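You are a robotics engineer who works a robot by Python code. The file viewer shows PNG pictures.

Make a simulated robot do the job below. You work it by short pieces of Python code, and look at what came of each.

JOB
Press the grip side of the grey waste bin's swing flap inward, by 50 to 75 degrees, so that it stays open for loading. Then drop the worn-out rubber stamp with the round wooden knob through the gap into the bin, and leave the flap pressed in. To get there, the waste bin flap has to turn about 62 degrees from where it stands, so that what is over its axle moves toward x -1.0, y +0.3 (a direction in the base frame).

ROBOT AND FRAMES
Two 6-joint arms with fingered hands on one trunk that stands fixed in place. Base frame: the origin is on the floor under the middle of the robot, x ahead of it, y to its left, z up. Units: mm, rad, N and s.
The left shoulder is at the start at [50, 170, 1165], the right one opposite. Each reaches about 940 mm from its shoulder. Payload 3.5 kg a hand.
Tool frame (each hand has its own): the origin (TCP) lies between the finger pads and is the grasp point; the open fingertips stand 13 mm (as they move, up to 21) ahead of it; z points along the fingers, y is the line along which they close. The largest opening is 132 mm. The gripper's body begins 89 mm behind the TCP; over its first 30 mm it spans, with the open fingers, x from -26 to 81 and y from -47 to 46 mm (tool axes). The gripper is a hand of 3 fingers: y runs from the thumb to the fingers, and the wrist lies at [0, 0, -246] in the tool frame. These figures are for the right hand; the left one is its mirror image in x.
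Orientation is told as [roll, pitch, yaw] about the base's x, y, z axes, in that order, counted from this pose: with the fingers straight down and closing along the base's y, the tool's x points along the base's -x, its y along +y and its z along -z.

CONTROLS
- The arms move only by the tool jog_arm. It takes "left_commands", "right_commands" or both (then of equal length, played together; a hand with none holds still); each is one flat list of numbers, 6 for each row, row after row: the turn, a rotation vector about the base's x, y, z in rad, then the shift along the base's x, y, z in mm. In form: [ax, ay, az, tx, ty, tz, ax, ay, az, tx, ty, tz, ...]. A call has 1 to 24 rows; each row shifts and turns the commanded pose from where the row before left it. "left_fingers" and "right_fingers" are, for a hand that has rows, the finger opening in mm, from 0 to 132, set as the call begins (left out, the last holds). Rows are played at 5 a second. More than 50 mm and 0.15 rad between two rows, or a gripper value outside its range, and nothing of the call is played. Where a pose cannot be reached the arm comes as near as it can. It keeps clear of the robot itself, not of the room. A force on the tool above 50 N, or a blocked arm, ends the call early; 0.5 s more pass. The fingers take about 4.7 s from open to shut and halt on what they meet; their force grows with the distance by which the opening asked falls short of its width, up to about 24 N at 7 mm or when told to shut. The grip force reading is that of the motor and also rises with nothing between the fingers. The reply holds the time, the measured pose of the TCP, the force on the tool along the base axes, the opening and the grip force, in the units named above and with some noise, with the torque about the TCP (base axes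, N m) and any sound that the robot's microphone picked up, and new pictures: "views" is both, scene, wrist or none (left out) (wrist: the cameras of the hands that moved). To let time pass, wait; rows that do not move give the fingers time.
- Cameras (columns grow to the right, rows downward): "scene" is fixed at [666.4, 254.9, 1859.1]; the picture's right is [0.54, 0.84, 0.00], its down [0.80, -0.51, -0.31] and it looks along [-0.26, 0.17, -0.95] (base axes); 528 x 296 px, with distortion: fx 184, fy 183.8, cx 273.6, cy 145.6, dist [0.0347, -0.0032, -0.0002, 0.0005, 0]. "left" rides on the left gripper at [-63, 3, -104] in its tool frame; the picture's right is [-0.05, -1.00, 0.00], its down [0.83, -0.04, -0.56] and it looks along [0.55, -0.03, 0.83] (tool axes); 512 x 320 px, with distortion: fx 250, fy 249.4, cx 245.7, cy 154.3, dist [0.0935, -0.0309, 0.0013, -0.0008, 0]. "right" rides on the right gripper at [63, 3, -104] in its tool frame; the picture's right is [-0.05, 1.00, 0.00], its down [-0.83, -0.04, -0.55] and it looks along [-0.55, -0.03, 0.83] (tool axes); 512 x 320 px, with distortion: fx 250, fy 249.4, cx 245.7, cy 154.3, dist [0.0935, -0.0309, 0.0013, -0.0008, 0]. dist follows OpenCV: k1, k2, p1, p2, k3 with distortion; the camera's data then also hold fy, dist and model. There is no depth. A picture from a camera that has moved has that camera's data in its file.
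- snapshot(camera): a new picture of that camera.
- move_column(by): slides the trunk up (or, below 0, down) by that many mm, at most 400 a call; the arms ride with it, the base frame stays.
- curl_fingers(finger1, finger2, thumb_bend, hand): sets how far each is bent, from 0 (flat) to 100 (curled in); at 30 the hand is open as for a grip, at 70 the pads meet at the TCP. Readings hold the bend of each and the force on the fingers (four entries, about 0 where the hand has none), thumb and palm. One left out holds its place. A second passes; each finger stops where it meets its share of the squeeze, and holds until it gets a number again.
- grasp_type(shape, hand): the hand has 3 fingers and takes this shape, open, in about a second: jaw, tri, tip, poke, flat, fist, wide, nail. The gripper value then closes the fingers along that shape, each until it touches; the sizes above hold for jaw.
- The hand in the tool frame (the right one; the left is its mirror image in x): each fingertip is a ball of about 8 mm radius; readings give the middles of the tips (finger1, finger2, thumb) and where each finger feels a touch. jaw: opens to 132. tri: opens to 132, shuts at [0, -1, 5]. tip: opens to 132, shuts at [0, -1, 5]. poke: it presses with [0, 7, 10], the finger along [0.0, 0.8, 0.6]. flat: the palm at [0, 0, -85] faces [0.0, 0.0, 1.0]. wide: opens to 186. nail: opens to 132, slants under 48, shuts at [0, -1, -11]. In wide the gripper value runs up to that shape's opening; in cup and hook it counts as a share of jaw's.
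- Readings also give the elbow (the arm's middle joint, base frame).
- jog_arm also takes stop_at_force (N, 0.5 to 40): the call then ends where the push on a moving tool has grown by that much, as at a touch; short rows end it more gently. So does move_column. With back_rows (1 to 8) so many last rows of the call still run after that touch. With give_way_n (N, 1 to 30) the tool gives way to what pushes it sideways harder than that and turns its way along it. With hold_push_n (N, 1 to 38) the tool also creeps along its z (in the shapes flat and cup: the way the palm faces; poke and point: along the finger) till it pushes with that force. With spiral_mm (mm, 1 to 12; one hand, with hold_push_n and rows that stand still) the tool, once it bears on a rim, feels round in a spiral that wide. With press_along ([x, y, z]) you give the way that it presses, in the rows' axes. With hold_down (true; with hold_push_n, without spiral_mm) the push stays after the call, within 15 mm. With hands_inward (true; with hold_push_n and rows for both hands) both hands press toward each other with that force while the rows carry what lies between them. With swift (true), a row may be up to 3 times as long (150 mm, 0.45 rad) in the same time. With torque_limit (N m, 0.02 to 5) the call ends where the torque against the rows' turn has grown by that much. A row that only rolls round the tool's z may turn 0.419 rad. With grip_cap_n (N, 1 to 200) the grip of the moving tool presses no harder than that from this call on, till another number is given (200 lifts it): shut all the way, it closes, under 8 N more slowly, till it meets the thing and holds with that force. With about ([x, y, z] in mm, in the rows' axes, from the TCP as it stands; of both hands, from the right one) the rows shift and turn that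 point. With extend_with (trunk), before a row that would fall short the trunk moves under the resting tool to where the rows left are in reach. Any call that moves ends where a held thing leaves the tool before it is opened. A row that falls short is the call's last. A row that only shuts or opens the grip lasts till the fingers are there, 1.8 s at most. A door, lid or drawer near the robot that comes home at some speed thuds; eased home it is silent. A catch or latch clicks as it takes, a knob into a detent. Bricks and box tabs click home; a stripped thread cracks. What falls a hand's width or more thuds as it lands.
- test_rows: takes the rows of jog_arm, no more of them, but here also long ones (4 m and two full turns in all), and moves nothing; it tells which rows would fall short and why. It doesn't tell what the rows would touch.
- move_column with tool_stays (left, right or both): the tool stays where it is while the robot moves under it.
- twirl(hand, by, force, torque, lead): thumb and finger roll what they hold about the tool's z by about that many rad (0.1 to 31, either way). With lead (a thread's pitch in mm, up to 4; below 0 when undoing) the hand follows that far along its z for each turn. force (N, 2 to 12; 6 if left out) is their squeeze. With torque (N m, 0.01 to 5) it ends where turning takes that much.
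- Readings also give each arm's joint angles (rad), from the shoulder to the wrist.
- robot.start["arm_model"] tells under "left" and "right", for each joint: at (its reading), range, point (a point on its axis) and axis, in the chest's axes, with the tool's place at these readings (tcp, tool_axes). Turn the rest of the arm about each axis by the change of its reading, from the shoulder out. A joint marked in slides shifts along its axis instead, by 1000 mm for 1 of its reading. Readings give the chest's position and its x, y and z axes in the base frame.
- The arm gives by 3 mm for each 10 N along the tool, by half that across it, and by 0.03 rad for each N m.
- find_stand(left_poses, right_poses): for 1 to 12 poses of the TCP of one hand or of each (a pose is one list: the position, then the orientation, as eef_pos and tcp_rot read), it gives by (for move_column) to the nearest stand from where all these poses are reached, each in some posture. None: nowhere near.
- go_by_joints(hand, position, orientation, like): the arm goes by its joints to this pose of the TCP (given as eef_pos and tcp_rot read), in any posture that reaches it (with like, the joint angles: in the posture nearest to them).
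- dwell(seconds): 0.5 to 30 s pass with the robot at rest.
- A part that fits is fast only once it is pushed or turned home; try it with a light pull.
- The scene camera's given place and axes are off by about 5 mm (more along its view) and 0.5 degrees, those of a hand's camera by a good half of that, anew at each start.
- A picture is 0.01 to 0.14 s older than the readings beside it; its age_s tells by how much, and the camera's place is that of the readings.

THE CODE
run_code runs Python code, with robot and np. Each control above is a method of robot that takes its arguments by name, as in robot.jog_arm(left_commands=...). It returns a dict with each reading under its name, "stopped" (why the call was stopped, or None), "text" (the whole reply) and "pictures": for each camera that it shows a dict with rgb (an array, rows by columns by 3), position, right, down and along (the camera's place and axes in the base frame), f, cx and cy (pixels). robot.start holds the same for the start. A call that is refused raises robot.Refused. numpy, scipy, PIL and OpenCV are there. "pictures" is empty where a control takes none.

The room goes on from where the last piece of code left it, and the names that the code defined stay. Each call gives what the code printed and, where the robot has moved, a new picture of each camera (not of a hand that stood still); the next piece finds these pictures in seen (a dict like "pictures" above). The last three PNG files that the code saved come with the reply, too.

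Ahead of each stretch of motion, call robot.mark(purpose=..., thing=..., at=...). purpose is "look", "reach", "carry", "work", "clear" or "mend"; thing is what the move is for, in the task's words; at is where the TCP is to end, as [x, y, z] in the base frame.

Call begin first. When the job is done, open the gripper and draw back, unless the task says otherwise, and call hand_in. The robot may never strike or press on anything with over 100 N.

Request:
begin()

```text
The code runs in /workdir/runs/start0.
t: 0.0
left_eef_pos: [502.7, 484.5, 1179.6]
left_tcp_rot: [0.002, -0.005, 0.001]
left_ft_force: [-0.9, -0.4, 0.3]
left_ft_torque: [-0.02, 0.02, 0.04]
left_width: 131.8
left_grip_force: 0.1
left_shape: jaw
left_bend: [30.0, 30.0, 30.0]
left_finger forces: [0.0, 0.0, 0.0, 0.0, 0.0, 0.1]
left_fingertips: [[-11.4, 74.3, 4.3], [12.1, 74.1, 5.2], [0.1, -74.9, 3.4]]
left_joint angles: [0.607, 2.016, 0.0, 0.187, 0.0, -2.011, 0.963]
left_elbow: [427.1, 431.7, 1381.1]
right_eef_pos: [549.6, -60.5, 1139.5]
right_tcp_rot: [0.002, -0.001, 0.001]
right_ft_force: [-0.1, -0.6, 0.3]
right_ft_torque: [-0.02, 0.02, -0.03]
right_width: 131.8
right_grip_force: 0.0
right_shape: jaw
right_bend: [30.0, 30.0, 30.0]
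right_finger forces: [0.0, 0.1, 0.0, 0.0, 0.0, 0.0]
right_fingertips: [[12.2, 74.7, 5.5], [-12.0, 74.2, 4.9], [0.6, -74.9, 5.0]]
right_joint angles: [-0.215, 1.981, 0.0, 0.136, 0.0, -1.981, -1.356]
right_elbow: [458.6, -81.1, 1347.2]
trunk travel left (down, up): [-650.0, 60.0]
chest position: [0.1, 0.4, 1164.4]
chest axes: [[1.0, 0.0004, -0.0009], [-0.0004, 1.0, -0.0005], [0.0009, 0.0005, 1.0]]
at 0 s; pictures: scene, right, left
```

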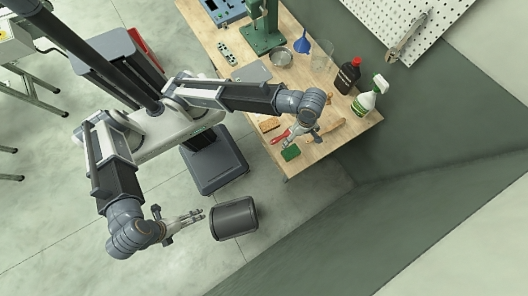

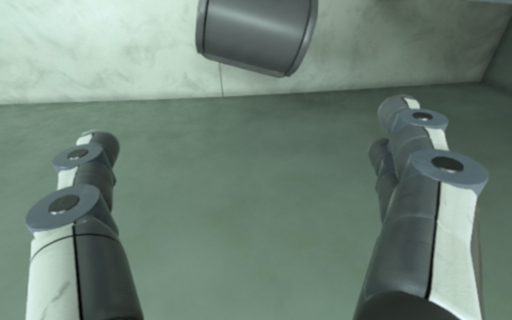

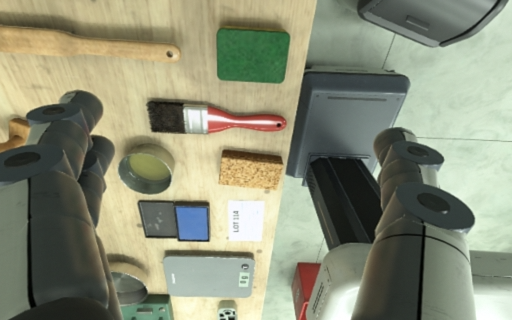

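```python
import cv2, json
from PIL import Image
S=robot.start
print(S.keys())
for k,p in S['pictures'].items():
    print(k,{a:(b if a!='rgb' else b.shape) for a,b in p.items()})
def save(p,name,sc=3,crop=None):
    im=p['rgb'] if isinstance(p,dict) else p
    if crop: im=im[crop[1]:crop[3],crop[0]:crop[2]]
    im=cv2.resize(np.asarray(im).astype(np.uint8),None,fx=sc,fy=sc,interpolation=cv2.INTER_CUBIC)
    Image.fromarray(im).save(name)
for k,p in S['pictures'].items(): save(p,k+'0.png')
print(S['arm_model'])
```

```text
dict_keys(['stopped', 'text', 't', 'left_eef_pos', 'left_tcp_rot', 'left_ft_force', 'left_ft_torque', 'left_width', 'left_grip_force', 'left_shape', 'left_bend', 'left_finger forces', 'left_fingertips', 'left_joint angles', 'left_elbow', 'right_eef_pos', 'right_tcp_rot', 'right_ft_force', 'right_ft_torque', 'right_width', 'right_grip_force', 'right_shape', 'right_bend', 'right_finger forces', 'right_fingertips', 'right_joint angles', 'right_elbow', 'trunk travel left (down, up)', 'chest position', 'chest axes', 'pictures', 'arm_model'])
scene {'position': array([ 666.4,  254.9, 1859.1]), 'right': array([0.5366, 0.8438, 0.    ]), 'down': array([ 0.8024, -0.5103, -0.3094]), 'along': array([-0.2611,  0.1661, -0.9509]), 'f': 184.0, 'cx': 273.6, 'cy': 145.6, 'fy': 183.8, 'dist': array([ 0.0347, -0.0032, -0.0002,  0.0005,  0.    ]), 'model': 'radial', 'age_s': 0.031, 'rgb': (296, 528, 3)}
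right {'position': array([ 487.8,  -56.5, 1244. ]), 'right': array([ 5.040e-02,  9.987e-01, -6.000e-04]), 'down': array([ 0.8319, -0.0417,  0.5533]), 'along': array([ 0.5526, -0.0284, -0.833 ]), 'f': 250.0, 'cx': 245.7, 'cy': 154.3, 'fy': 249.4, 'dist': array([ 0.0935, -0.0309,  0.0013, -0.0008,  0.    ]), 'model': 'radial', 'age_s': 0.048, 'rgb': (320, 512, 3)}
left {'position': array([ 563.1,  489. , 1284.3]), 'right': array([ 0.052 , -0.9986, -0.0037]), 'down': array([-0.8318, -0.0454,  0.5532]), 'along': array([-0.5526, -0.0257, -0.833 ]), 'f': 250.0, 'cx': 245.7, 'cy': 154.3, 'fy': 249.4, 'dist': array([ 0.0935, -0.0309,  0.0013, -0.0008,  0.    ]), 'model': 'radial', 'age_s': 0.018, 'rgb': (320, 512, 3)}
{'left': {'at': [0.60703, 2.01551, 0.0, 0.18745, 0.0, -2.0101, 0.96412], 'range': [[-1.8675, 1.8675], [0.66323, 2.40855], [0.0, 0.0], [0.0, 0.27925], [-2.86234, 2.86234], [-2.00713, 2.00713], [-3.00197, 3.00197]], 'point': [[49.1, 169.4, -129.1], [49.0, 169.4, 0.9], [271.3, 323.8, 130.2], [425.1, 430.6, 219.7], [425.1, 430.6, 219.7], [499.2, 482.1, 262.8], [499.5, 482.3, 197.8]], 'axis': [[-0.0009, -0.0005, 1.0], [0.5705, -0.8213, 0.0], [0.0, 0.0, 0.0], [0.7411, 0.5147, 0.4311], [-0.7411, -0.5147, -0.4311], [0.5705, -0.8213, 0.0], [-0.0053, -0.0037, 1.0]], 'slides': [False, False, False, True, False, False, False], 'tcp': [500.5, 483.0, 16.4], 'tool_axes': [[-1.0, -0.0004, -0.0053], [-0.0004, 1.0, 0.0037], [0.0053, 0.0037, -1.0]]}, 'right': {'at': [-0.21485, 1.98025, 0.0, 0.13614, 0.0, -1.98008, -1.3563], 'range': [[-1.8675, 1.8675], [0.66323, 2.40855], [0.0, 0.0], [0.0, 0.27925], [-2.86234, 2.86234], [-2.00713, 2.00713], [-3.00197, 3.00197]], 'point': [[49.1, -170.6, -129.3], [49.0, -170.6, 0.7], [317.8, -112.0, 120.4], [457.6, -81.5, 182.7], [457.6, -81.5, 182.7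], [547.2, -62.0, 222.6], [547.3, -61.9, 157.6]], 'axis': [[0.0009, 0.0005, -1.0], [0.2132, -0.977, -0.0003], [0.0, 0.0, 0.0], [0.8959, 0.1954, 0.399], [0.8959, 0.1954, 0.399], [0.2132, -0.977, -0.0004], [0.001, 0.0006, -1.0]], 'slides': [False, False, False, True, False, False, False], 'tcp': [547.5, -61.8, -23.7], 'tool_axes': [[-1.0, -0.0004, -0.001], [-0.0004, 1.0, 0.0006], [0.001, 0.0006, -1.0]]}}
at 0 s; pictures: scene0.png, right0.png, left0.png
```

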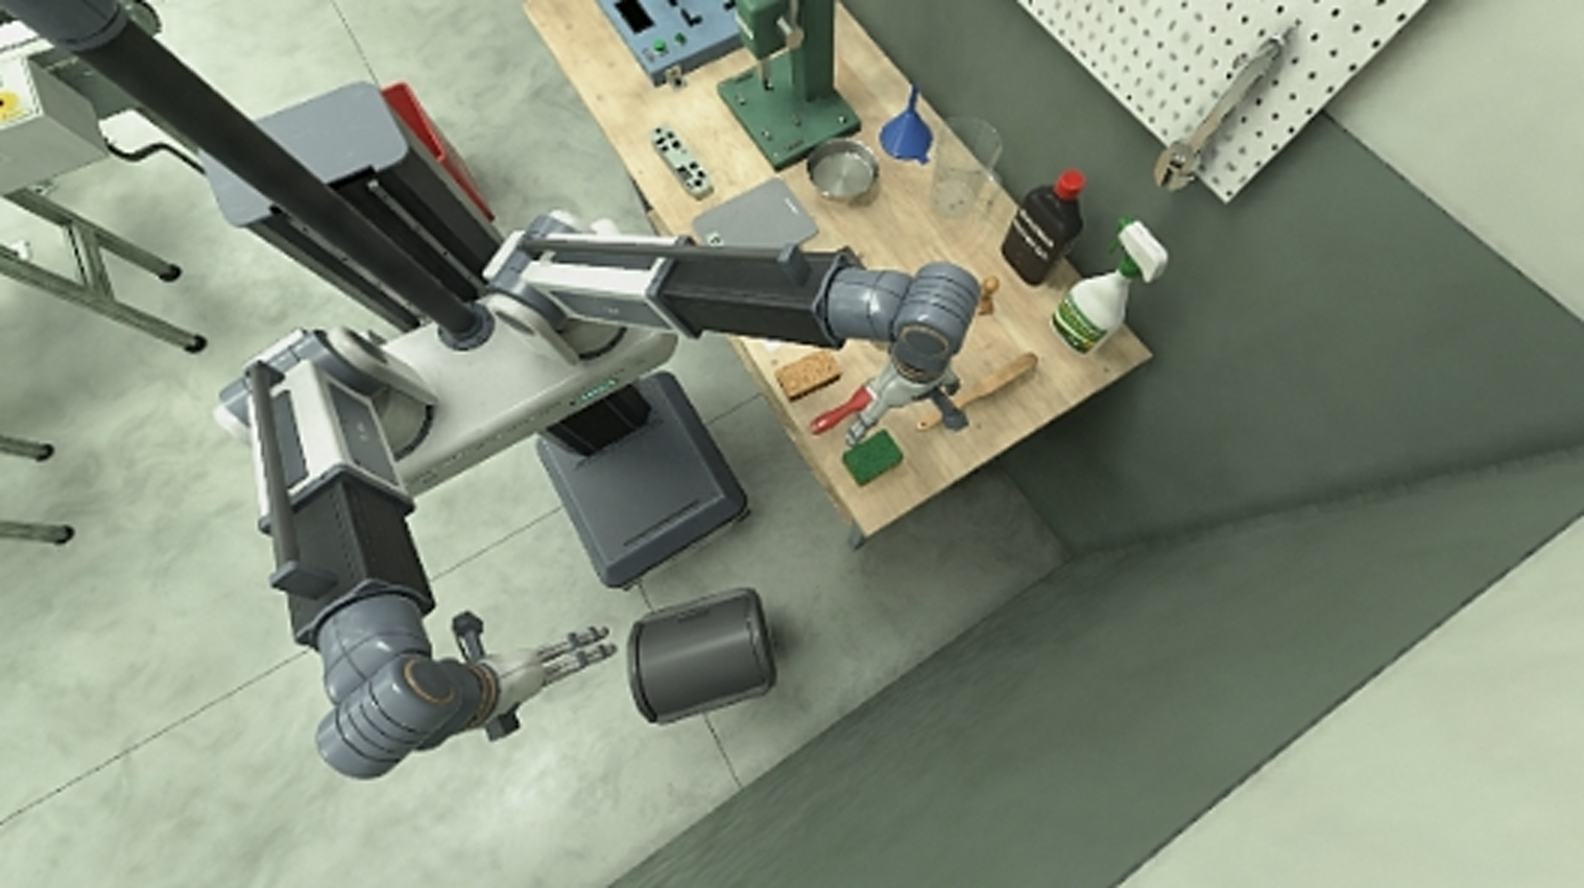

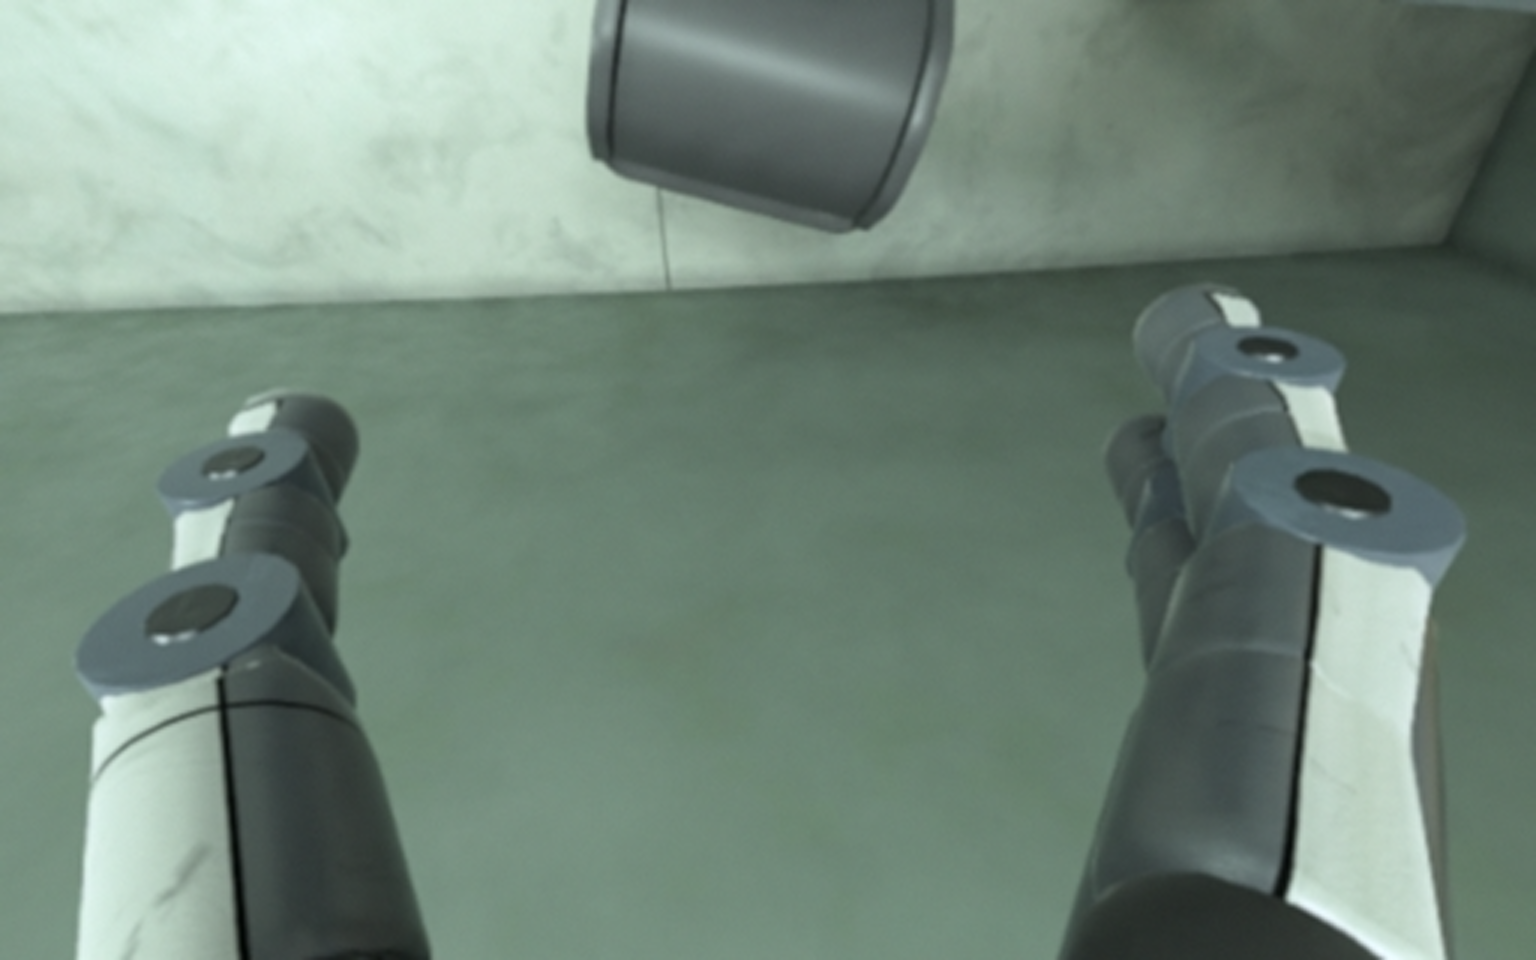

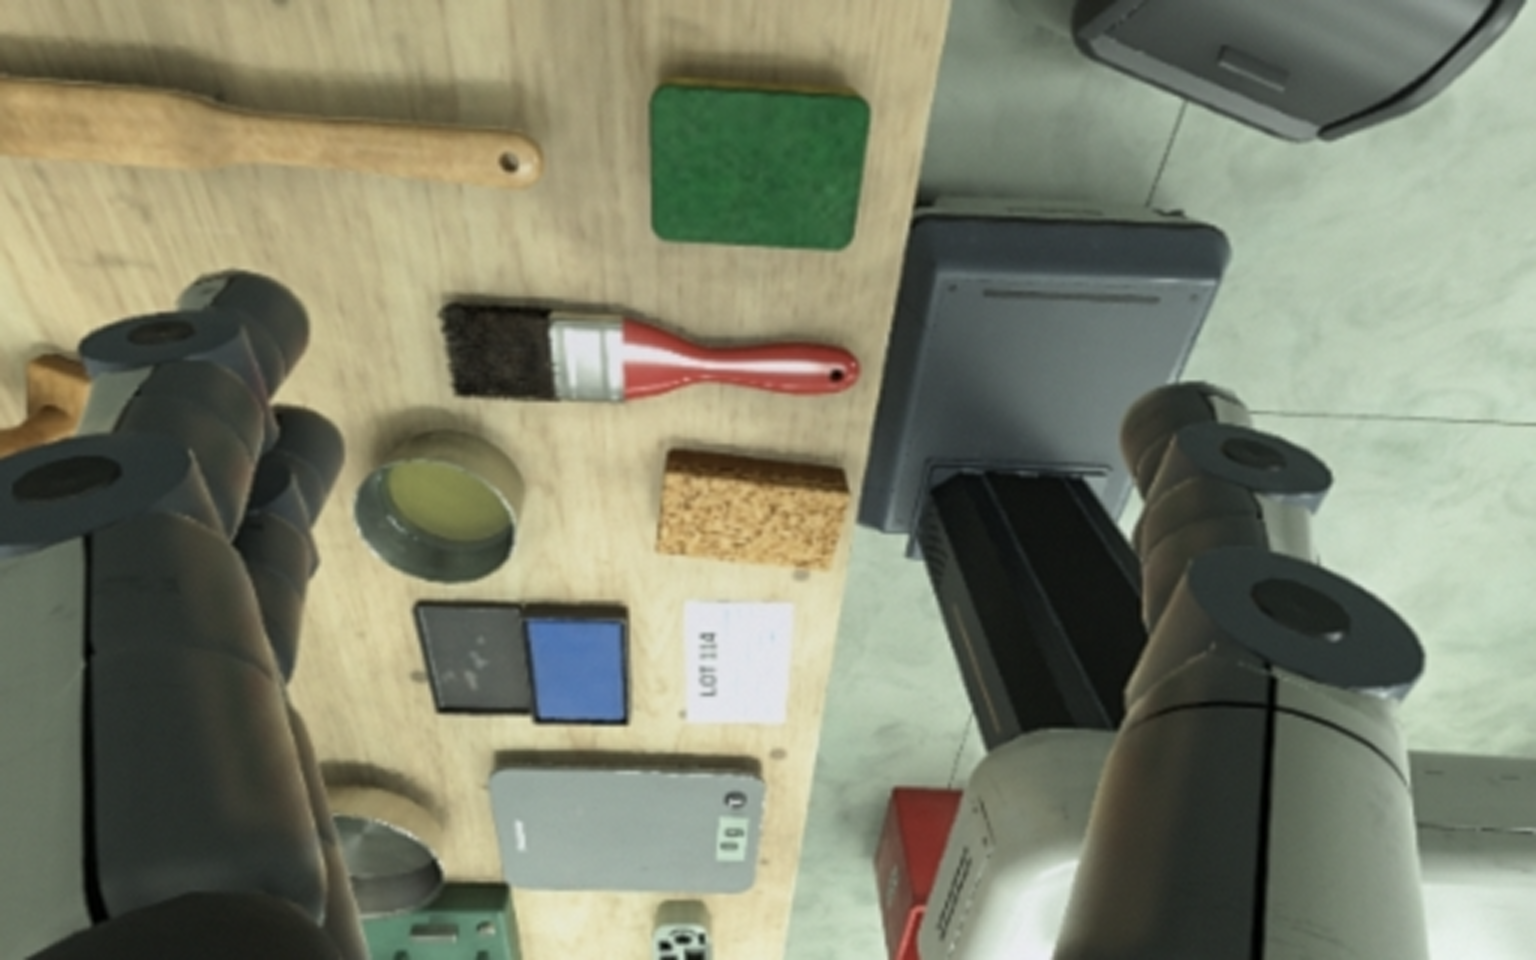

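```python
from scipy.spatial.transform import Rotation as Rot
def Kmat(p): return np.array([[p['f'],0,p['cx']],[0,p.get('fy',p['f']),p['cy']],[0,0,1.]])
def ray(p,u,v):
    n=cv2.undistortPoints(np.array([[[u,v]]],float),Kmat(p),np.array(p['dist'],float))[0,0]
    d=n[0]*np.array(p['right'])+n[1]*np.array(p['down'])+np.array(p['along'])
    return np.array(p['position'],float),d/np.linalg.norm(d)
def atz(p,u,v,z):
    o,d=ray(p,u,v); return o+d*(z-o[2])/d[2]
def proj(p,X):
    X=np.atleast_2d(np.array(X,float))-np.array(p['position'])
    C=np.stack([X@np.array(p['right']),X@np.array(p['down']),X@np.array(p['along'])],1)
    uv,_=cv2.projectPoints(C,np.zeros(3),np.zeros(3),Kmat(p),np.array(p['dist'],float))
    return uv[:,0]
def tri(*rs):
    A=np.zeros((3,3));b=np.zeros(3)
    for o,d in rs:
        M=np.eye(3)-np.outer(d,d);A+=M;b+=M@o
    X=np.linalg.solve(A,b)
    return X,[float(np.linalg.norm(np.cross(X-o,d))) for o,d in rs]
np.set_printoptions(precision=3,suppress=True)
def snap(cam,n=4):
    ps=[]
    for i in range(n):
        r=robot.snapshot(camera=cam); ps.append(r['pictures'][cam])
    p=dict(ps[-1]); p['rgb']=np.mean([q['rgb'].astype(float) for q in ps],0)
    for k in ['position','right','down','along']: p[k]=np.mean([q[k] for q in ps],0)
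    return p
def zoom(p,name,crop,sc=8,gamma=1.0,grid=10,pts=None):
    im=np.asarray(p['rgb'],float)[crop[1]:crop[3],crop[0]:crop[2]]
    im=(255*(im/255)**gamma)
    im=np.clip(cv2.resize(im,None,fx=sc,fy=sc,interpolation=cv2.INTER_CUBIC),0,255).astype(np.uint8).copy()
    for u in range((crop[0]//grid+1)*grid,crop[2],grid):
        x=int((u-crop[0]+.5)*sc); cv2.line(im,(x,0),(x,8),(255,255,0),1); cv2.putText(im,str(u),(x-12,22),0,0.4,(255,255,0),1)
    for v in range((crop[1]//grid+1)*grid,crop[3],grid):
        y=int((v-crop[1]+.5)*sc); cv2.line(im,(0,y),(8,y),(255,255,0),1); cv2.putText(im,str(v),(10,y+4),0,0.4,(255,255,0),1)
    if pts is not None:
        for u,v in pts:
            cv2.circle(im,(int((u-crop[0]+.5)*sc),int((v-crop[1]+.5)*sc)),2,(255,0,0),-1)
    Image.fromarray(im).save(name)
sc0=snap('scene',6); l0=snap('left',3); r0=snap('right',3)
zoom(sc0,'a.png',(195,180,275,255),12,0.7)
zoom(sc0,'b.png',(295,70,375,150),12)
zoom(l0,'c.png',(340,0,512,70),8,0.7)
```

```text
at 0 s; pictures: a.png, b.png, c.png
```

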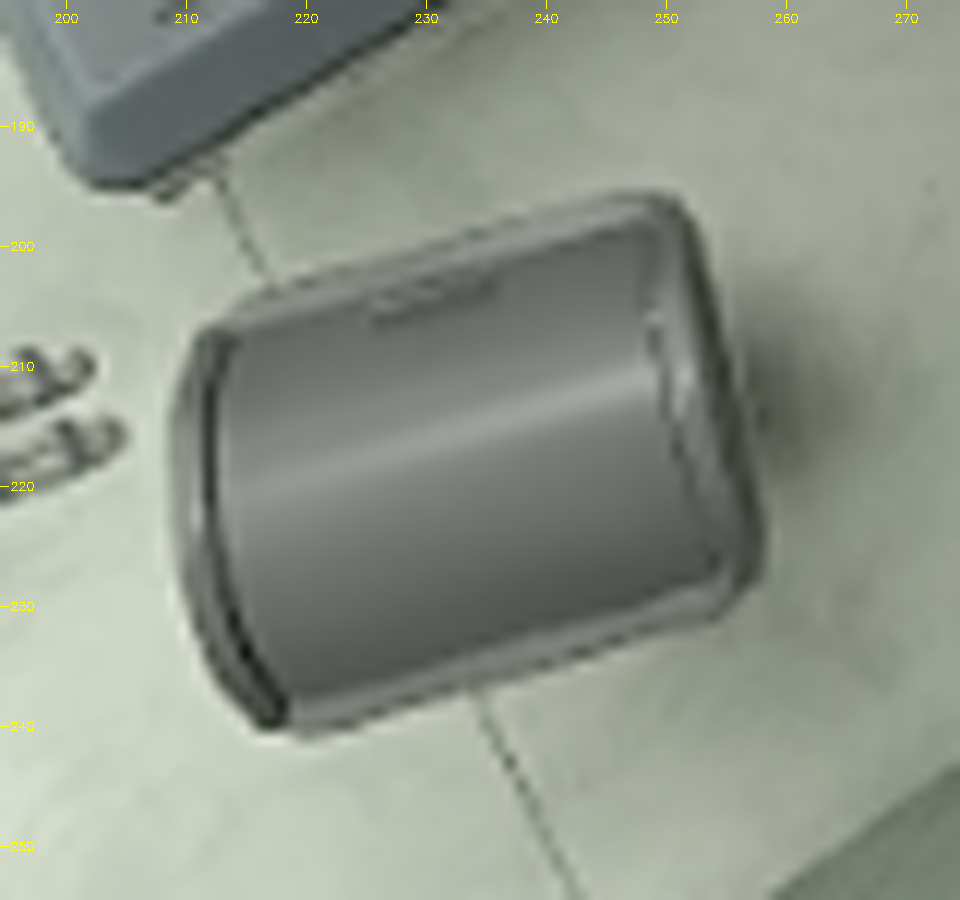

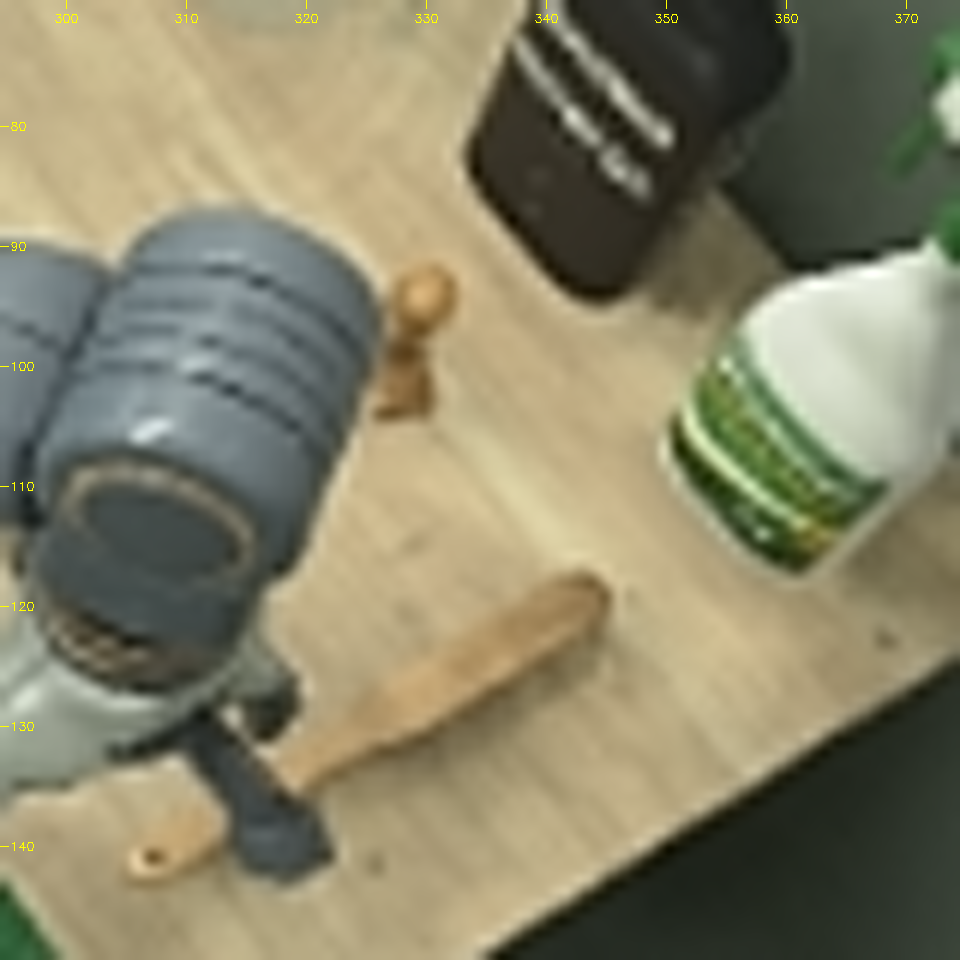

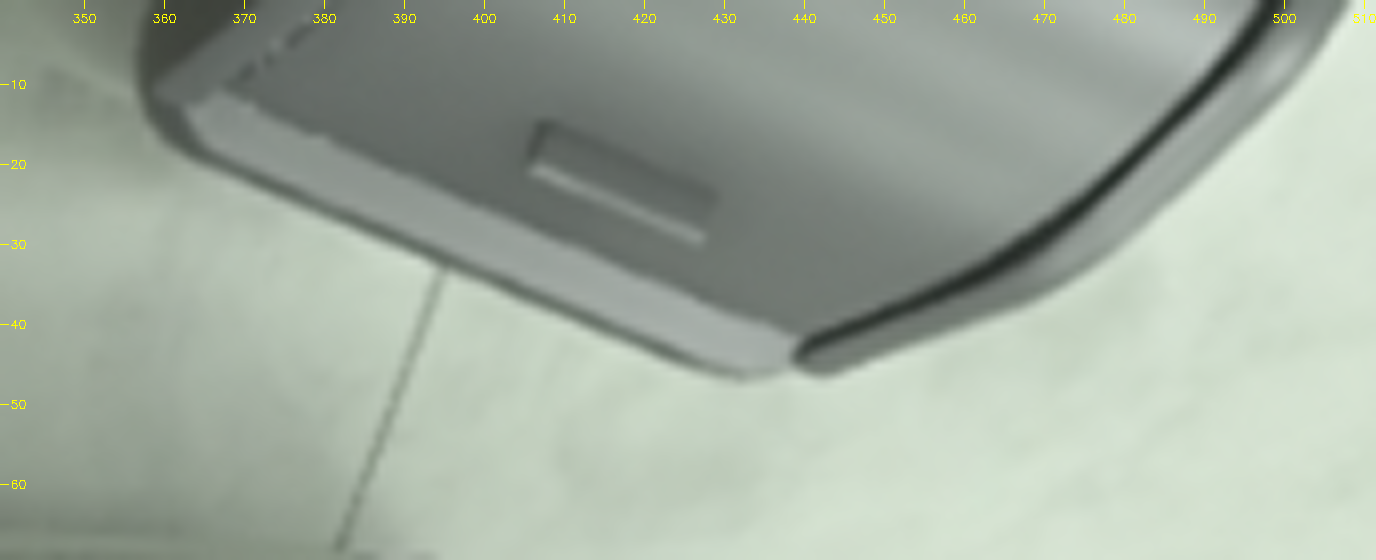

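```python
print('grip+y',tri(ray(l0,405.8,20),ray(sc0,235.7,202)))
print('grip-y',tri(ray(l0,427.7,29),ray(sc0,225.3,205)))
print('near+y',tri(ray(l0,367,11),ray(sc0,248.5,198.3)))
print('near-y',tri(ray(l0,439.5,42),ray(sc0,213.7,207)))
print('far-y',tri(ray(r0,204,53),ray(sc0,218.5,238.5)))
print('far+y',tri(ray(r0,285,73),ray(sc0,255,228)))
print('hole',tri(ray(l0,170,53.5),ray(sc0,307.3,140.8)))
print('brush hole',tri(ray(l0,278.5,124.5),ray(sc0,272.5,141.5)))
print('stamp corner',tri(ray(l0,10,121),ray(sc0,330,103)))
zoom(r0,'a.png',(180,0,340,100),8,0.7)
zoom(l0,'b.png',(0,90,80,170),10,0.8)
zoom(sc0,'c.png',(235,95,395,195),8)
```

```text
grip+y (array([496.734,  36.595, 459.178]), [0.9343090170003614, 0.9343090170004259])
grip-y (array([474.712, -37.128, 454.012]), [0.010775165366803226, 0.010775165366981464])
near+y (array([513.63 , 119.991, 381.956]), [3.9200009692604194, 3.9200009692603976])
near-y (array([ 432.487, -129.529,  392.262]), [0.5310146299659162, 0.5310146299658913])
far-y (array([ 645.246, -185.029,  442.125]), [5.859892501758504, 5.859892501758437])
far+y (array([724.26 ,  59.931, 417.776]), [2.5325649106640413, 2.532564910664031])
hole (array([481.072, 589.35 , 916.162]), [1.5054545247704811, 1.5054545247702578])
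brush hole (array([384.252, 427.235, 920.652]), [1.7383753462494331, 1.7383753462495217])
stamp corner (array([372.406, 821.884, 938.904]), [1.8858810303143458, 1.885881030314239])
at 0 s; pictures: a.png, b.png, c.png
```

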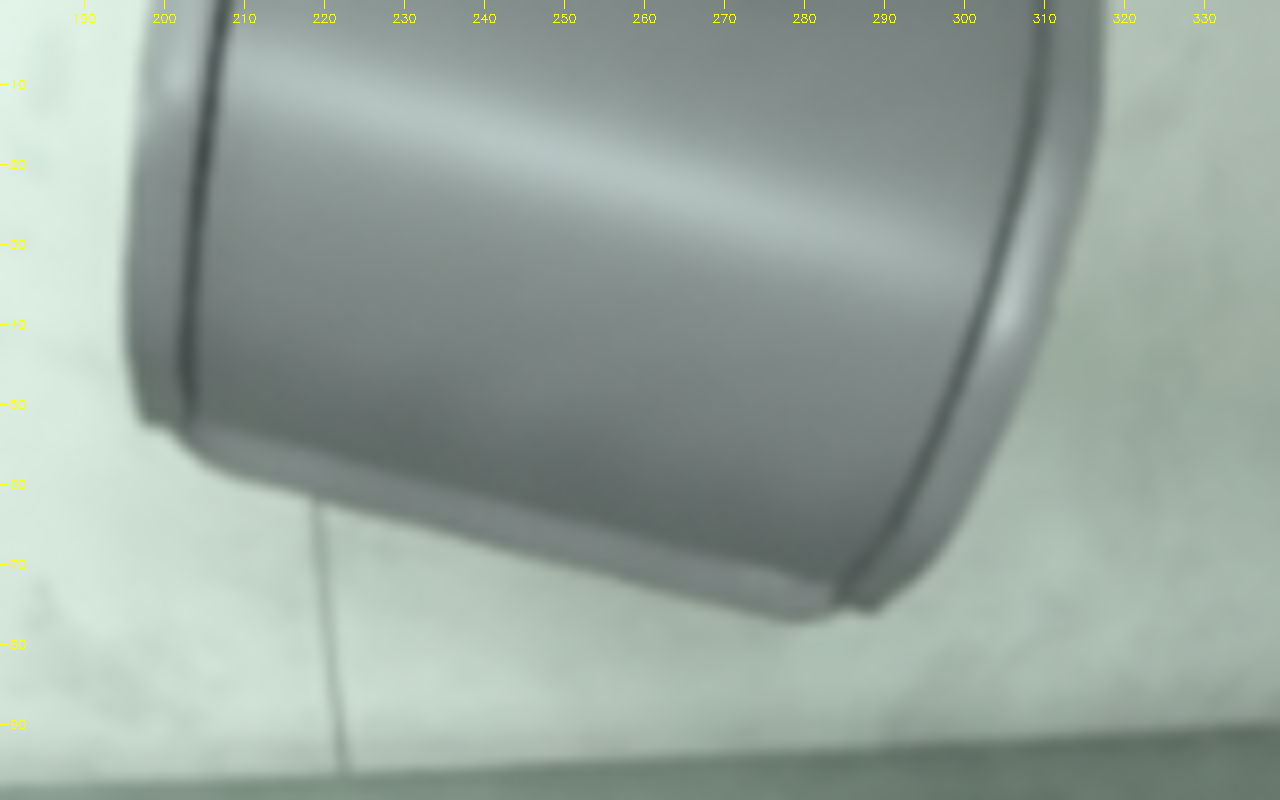

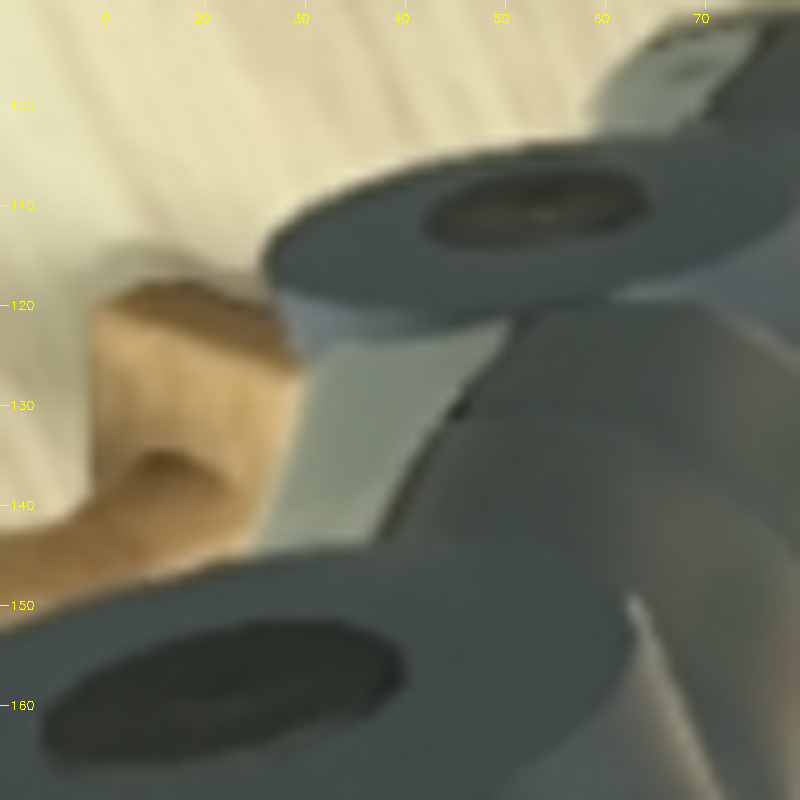

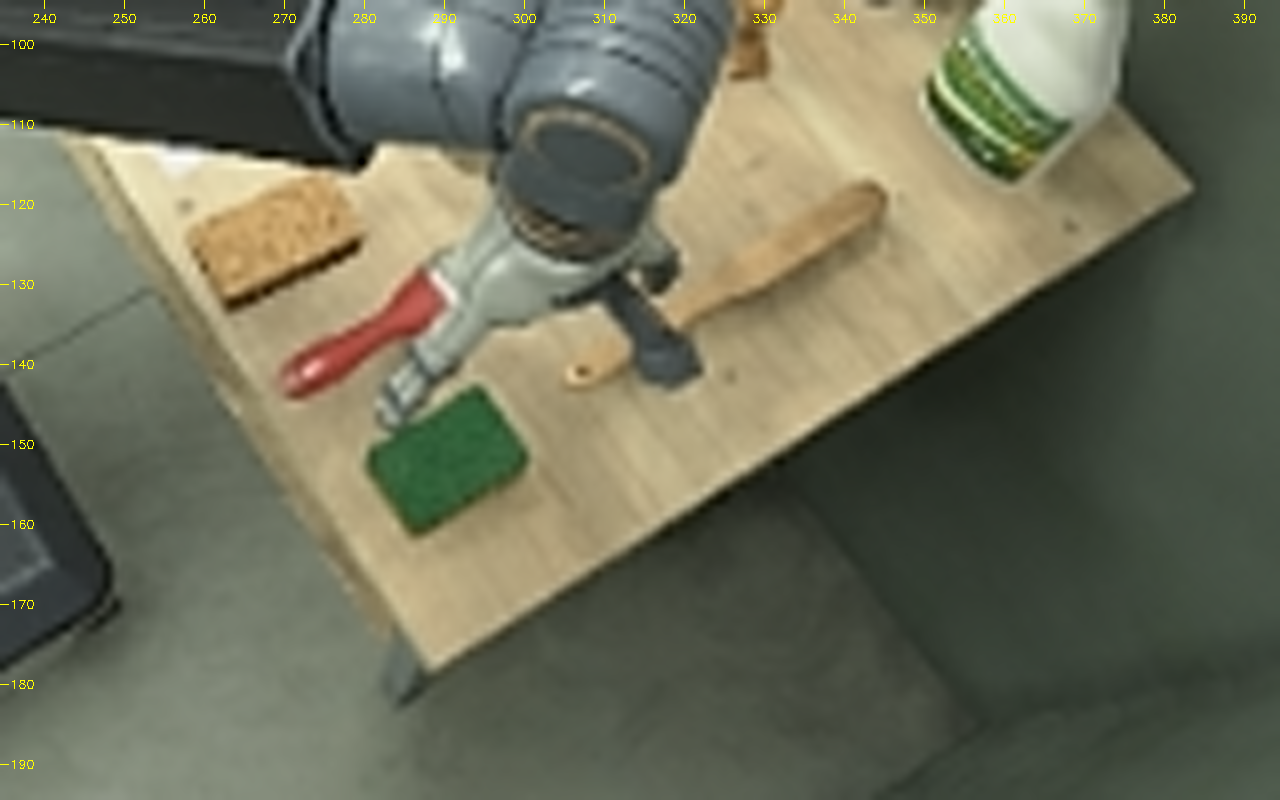

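```python
from scipy.optimize import least_squares
from scipy.ndimage import map_coordinates, gaussian_filter
def gray(p): return np.asarray(p['rgb'],float).mean(2)
def darkline(p,poly,w=3,step=2):
    g=gray(p); out=[]
    poly=np.array(poly,float)
    for a,b in zip(poly[:-1],poly[1:]):
        L=np.linalg.norm(b-a); t=(b-a)/L; n=np.array([-t[1],t[0]])
        for s in np.arange(0,L,step):
            q=a+t*s; ds=np.arange(-w,w+.01,.1)
            P=q[None]+ds[:,None]*n
            v=map_coordinates(g,[P[:,1],P[:,0]],order=3,mode='nearest')
            i=np.argmin(v)
            if 0<i<len(ds)-1: out.append(P[i])
    return np.array(out)
obs=[(r0,-1,darkline(r0,[(207,2),(204.5,20),(203,40),(203,50)])),
     (r0,1,darkline(r0,[(309.5,2),(309,15),(305,34),(298,52),(291,66),(286,72)])),
     (l0,-1,darkline(l0,[(496,3),(487,13),(470,28),(460,34),(442,42)])),
     (sc0,-1,darkline(sc0,[(213,209),(212,214),(212,224),(214,232),(217,238)],2,1)),
     (sc0,1,np.array([[249,208.3],[250,212.7],[251,216.8],[252.3,221],[254.5,226]])),
     (l0,1,np.array([[370,9],[372.7,6.5],[376.5,4],[379,2]]))]
yaw=np.deg2rad(-17.5)
U=-np.array([np.cos(yaw),np.sin(yaw),0]); V=np.array([-np.sin(yaw),np.cos(yaw),0]); Z=np.array([0,0,1.])
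def planehit(p,pts,C,V,off):
    out=[]
    for u,v in pts:
        o,d=ray(p,u,v); out.append(o+d*((C+V*off-o)@V)/(d@V))
    return np.array(out)
def curve(x,side,n=200):
    cx,cy,yw,W,zt,R=x[:6]
    U=-np.array([np.cos(yw),np.sin(yw),0]); V=np.array([-np.sin(yw),np.cos(yw),0])
    a=np.linspace(-1.4,1.4,n)
    return np.array([cx,cy,zt-R])+side*W*V+R*(np.sin(a)[:,None]*U+np.cos(a)[:,None]*Z)
def dist2poly(pts,poly):
    a=poly[:-1];b=poly[1:];ab=b-a
    out=[]
    for q in pts:
        t=np.clip(((q-a)*ab).sum(1)/(ab*ab).sum(1),0,1)
        d=q-(a+t[:,None]*ab); i=np.argmin((d*d).sum(1))
        out.append(np.sign(ab[i,0]*d[i,1]-ab[i,1]*d[i,0])*np.linalg.norm(d[i]))
    return np.array(out)
def res(x): return np.concatenate([dist2poly(pts,proj(p,curve(x,s))) for p,s,pts in obs])
f=least_squares(res,[580,-33,yaw,130,500,120],x_scale=[1,1,.01,1,1,1],loss='soft_l1')
print(f.x,np.rad2deg(f.x[2]),np.std(f.fun))
print('bench corners',atz(sc0,288.5,178,900),atz(sc0,383.5,117.5,900),atz(sc0,246,112,900))
print('wall',atz(r0,5,104,0),atz(r0,222,96,0),atz(r0,482,81,0))
print('knob',[atz(sc0,329.8,94,z) for z in (950,965,980)])
print('neck',[atz(l0,17,139,z) for z in (915,925,935)])
print('bottle',atz(sc0,334,83,900),atz(sc0,344,95,900),'spray',atz(sc0,350,107,900),atz(sc0,361,117,900))
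```

```text
[583.069 -37.03   -0.294 132.48  486.296 115.188] -16.846770711767977 0.3422477560446275
bench corners [593.472 392.733 900.   ] [ 596.543 1040.241  900.   ] [143.274 397.351 900.   ]
wall [  948.339 -1286.727     0.   ] [ 946.185 -202.454    0.   ] [ 947.761 1048.457    0.   ]
knob [array([327.708, 848.485, 950.   ]), array([333.296, 838.691, 965.   ]), array([338.884, 828.897, 980.   ])]
neck [array([328.24 , 849.924, 915.   ]), array([334.6 , 840.15, 925.  ]), array([340.959, 830.377, 935.   ])]
bottle [261.281 949.8   900.   ] [360.215 947.515 900.   ] spray [442.164 925.727 900.   ] [525.976 936.605 900.   ]
at 0 s; pictures: none, as the robot has not moved
```

```python
R0=np.diag([-1.,1,-1])
def Rtool(rpy): return Rot.from_euler('xyz',rpy).as_matrix()@R0
def rpy_of(R): return Rot.from_matrix(R@R0).as_euler('xyz')
yaw=f.x[2]; C=np.array([f.x[0],f.x[1],0.])
U=-np.array([np.cos(yaw),np.sin(yaw),0]); V=np.array([-np.sin(yaw),np.cos(yaw),0])
def B(u,v,z): return C+u*U+v*V+z*Z
print(Rtool([0,-0.3,yaw]))
rp=[list(B(130,0,680))+[0,0,yaw],list(B(85,0,470))+[0,-0.3,yaw],list(B(20,0,345))+[0,-0.25,yaw]]
print(robot.find_stand(right_poses=rp))
lp=[[334,840,955,0.35,0,-0.4],list(B(70,0,470))+[0,0,yaw]]
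print(robot.find_stand(left_poses=lp,right_poses=rp))
for tl in (0.2,0.3,0.4,0.5):
    R=Rtool([tl,0,-0.4]); w=np.array([334,840,955])-246*R[:,2]
    print(tl,w,[np.linalg.norm(w-[50,170,z]) for z in (1165,1085,1065)])
```

```text
[[-0.914  0.29   0.283]
 [ 0.277  0.957 -0.086]
 [-0.296  0.    -0.955]]
{'stopped': None, 'text': 'by: -300.0', 'by': -300.0, 'pictures': {}}
{'stopped': None, 'text': 'by: None', 'by': None, 'pictures': {}}
0.2 [ 314.968  794.985 1196.096] [np.float64(679.5452183776033), np.float64(687.864175781597), np.float64(691.3761490315193)]
0.3 [ 305.69   773.041 1190.013] [np.float64(655.4854552423081), np.float64(663.3726149353769), np.float64(666.8311160250365)]
0.4 [ 296.695  751.765 1181.581] [np.float64(632.1266208121541), np.float64(639.2472334420747), np.float64(642.5731597602991)]
0.5 [ 288.073  731.371 1170.885] [np.float64(609.795762980715), np.float64(615.7861010003696), np.float64(618.8925064938487)]
at 0 s; pictures: scene
```

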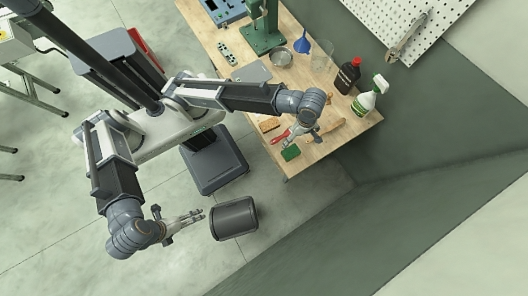

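```python
AM=S['arm_model']
def fk(h,q,chest):
    m=AM[h]; R=np.eye(3); t=np.zeros(3)
    for i in range(7):
        d=q[i]-m['at'][i]; a=np.array(m['axis'][i]); p=np.array(m['point'][i])
        if np.linalg.norm(a)<.5: continue
        if m['slides'][i]: Ri=np.eye(3); ti=a*d*1000
        else: Ri=Rot.from_rotvec(a*d).as_matrix(); ti=p-Ri@p
        t=R@ti+t; R=R@Ri
    return R@np.array(m['tcp'])+t+np.array(chest), R@np.array(m['tool_axes']).T
def ik(h,P,R,cz,q0=None):
    q0=np.array(AM[h]['at'] if q0 is None else q0)
    def r(q):
        p,Rq=fk(h,q,[0,0,cz]); return np.r_[(p-P)/300,Rot.from_matrix(Rq@R.T).as_rotvec(),q[2]]
    s=least_squares(r,q0); return s.x
for p in rp:
    print(np.array(p),robot.find_stand(right_poses=[p])['by'])
    for cz in (1065,1015,965): print('   ',cz,ik('right',np.array(p[:3]),Rtool(p[3:]),cz))
for p in lp:
    print(np.array(p),robot.find_stand(left_poses=[p])['by'])
    for cz in (1165,1065,1015,965): print('   ',cz,ik('left',np.array(p[:3]),Rtool(p[3:]),cz))
def rows_between(P0,Ra,P1,Rb): return list(Rot.from_matrix(Rb@Ra.T).as_rotvec())+list(np.array(P1)-np.array(P0))
cmd=[];P=np.array(S['right_eef_pos']);R=Rtool(S['right_tcp_rot'])
for p in rp:
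    P1=np.array(p[:3])+[0,0,140]; R1=Rtool(p[3:]); cmd+=rows_between(P,R,P1,R1); P,R=P1,R1
print(robot.test_rows(right_commands=[float(c) for c in cmd])['text'])
```

```text
[458.648   0.645 680.      0.      0.     -0.294] 0.0
    1065 [-0.396  1.265 -0.     0.045 -0.    -1.266 -0.881]
    1015 [-0.396  1.371  0.     0.033 -0.    -1.372 -0.881]
    965 [-0.396  1.481 -0.     0.026 -0.    -1.482 -0.881]
[501.717 -12.396 470.      0.     -0.3    -0.294] -200.0
    1065 [-0.438  0.864 -0.     0.136 -0.326 -0.665 -0.602]
    1015 [-0.438  0.937 -0.     0.105 -0.299 -0.734 -0.636]
    965 [-0.438  1.018 -0.     0.077 -0.276 -0.812 -0.669]
[563.928 -31.234 345.      0.     -0.25   -0.294] -300.0
    1065 [-0.331  0.785  0.     0.262 -0.26  -0.598 -0.744]
    1015 [-0.331  0.84   0.     0.228 -0.242 -0.651 -0.767]
    965 [-0.331  0.9   -0.     0.196 -0.224 -0.71  -0.789]
[334.   840.   955.     0.35   0.    -0.4 ] 0.0
    1165 [ 1.169  1.602 -0.     0.224 -0.001 -1.253  0.002]
    1065 [ 1.169  1.755 -0.     0.235 -0.001 -1.406  0.002]
    1015 [ 1.169  1.829  0.     0.246 -0.001 -1.48   0.002]
    965 [ 1.168  1.9   -0.     0.261 -0.001 -1.551  0.002]
[516.073 -16.743 470.      0.      0.     -0.294] -200.0
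    1165 [-0.38   0.841  0.     0.254  0.001 -0.841  1.656]
    1065 [-0.38   0.963 -0.     0.192  0.001 -0.963  1.656]
    1015 [-0.38   1.033 -0.     0.165  0.001 -1.034  1.656]
    965 [-0.38   1.11  -0.     0.141  0.001 -1.11   1.656]
right hand would fall short: row 2, 3 (row 2: the arm would meet the robot's body; short by 28.0 mm and 0.035 rad; the last pose is in reach with the trunk moved by -100.0 mm; with extend_with the robot looks for a place from which the rows are in reach)
right fingertips at the last pose, as now bent (base frame): [[574.0, 42.0, 478.0], [597.0, 35.0, 484.0], [542.0, -104.0, 482.0]]
at 0 s; pictures: scene
```

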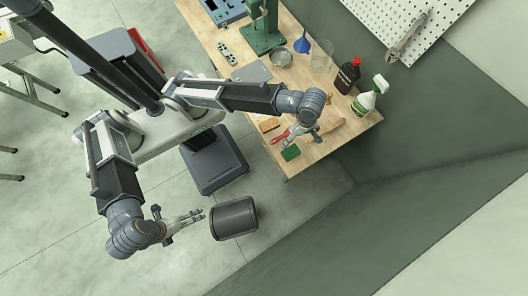

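```python
from scipy.spatial.transform import Slerp
from scipy.interpolate import CubicSpline
last=S
def pose(h,r=None):
    r=r or last
    return np.array(r[h+'_eef_pos'],float),Rtool(r[h+'_tcp_rot'])
def plan(P0,Ra,way,Rb=None,vmax=42,wmax=0.13,nmin=2,ease=True):
    pts=np.array([P0]+[np.array(w,float) for w in way]); Rb=Ra if Rb is None else Rb
    d=np.r_[0,np.cumsum(np.linalg.norm(np.diff(pts,axis=0),axis=1))]
    cs=CubicSpline(d,pts,bc_type='natural'); D=cs(np.linspace(0,d[-1],400))
    s=np.r_[0,np.cumsum(np.linalg.norm(np.diff(D,axis=0),axis=1))]; L=s[-1]
    rv=Rot.from_matrix(Rb@Ra.T).as_rotvec(); A=np.linalg.norm(rv)
    for n in range(nmin,60):
        w=np.array([min(1,(i+.7)/2.7,(n-i-.3)/2.7) if ease else 1 for i in range(n)]); w=w/w.sum()
        if w.max()*L<=vmax and w.max()*A<=wmax: break
    c=np.r_[0,np.cumsum(w)]
    Q=np.stack([np.interp(c*L,s,D[:,k]) for k in range(3)],1)
    return np.hstack([w[:,None]*rv,np.diff(Q,axis=0)])
def flat(rows): return [float(x) for x in np.array(rows).ravel()]
def show(r,h):
    print('stopped',r['stopped'],'t',r['t'])
    for k in ['eef_pos','tcp_rot','ft_force','ft_torque','width','grip_force','finger forces','fingertips','joint angles']: print(' ',k,r[h+'_'+k])
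    print('  chest',r['chest position'],[l for l in r['text'].split('\n') if 'sound' in l or 'touch' in l])
a,b,c_=atz(l0,9,121,922),atz(l0,29,127,922),atz(l0,9,139,922)
print(a,b,c_,np.rad2deg(np.arctan2(*(a-b)[1::-1])),np.rad2deg(np.arctan2(*(a-c_)[1::-1])))
Rg=Rtool([0,-0.2,1.08]); Kn=np.array([334,840,962.])
Pp=Kn-115*Rg[:,2]
P,R=pose('left'); rows=plan(P,R,[[400,680,1140],Pp],Rg)
print(Pp,len(rows)); t=robot.test_rows(left_commands=flat(rows)); print(t['text'])
if 'fall short' not in t['text']:
    robot.mark(purpose='reach',thing='the worn-out rubber stamp with the round wooden knob',at=[float(x) for x in Kn])
    last=robot.jog_arm(left_commands=flat(rows),left_fingers=70); show(last,'left')
    l1=snap('left',3); sc1=snap('scene',3); save(l1,'a.png')
```

```text
[364.576 840.799 922.   ] [355.804 816.287 922.   ] [332.011 855.036 922.   ] 70.30913448579209 -23.613142664510743
[ 323.232  819.85  1074.708] 12
every row is in reach
left fingertips at the last pose, as now bent (base frame): [[263.0, 865.0, 1073.0], [252.0, 844.0, 1068.0], [389.0, 784.0, 1071.0]]
stopped None t 3.7
  eef_pos [321.8, 819.2, 1077.6]
  tcp_rot [0.001, -0.201, 1.076]
  ft_force [-0.8, -0.5, 0.0]
  ft_torque [-0.01, 0.01, -0.01]
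  width 70.5
  grip_force 0.1
  finger forces [0.0, 0.1, 0.0, 0.0, 0.1, 0.1]
  fingertips [[-12.2, 43.3, 6.1], [12.4, 43.4, 5.9], [0.4, -44.3, 4.3]]
  joint angles [1.183, 1.805, 0.0, 0.251, 0.021, -1.604, 1.468]
  chest [0.6, 1.5, 1165.4] []
at 4 s; pictures: scene, left, a.png
```

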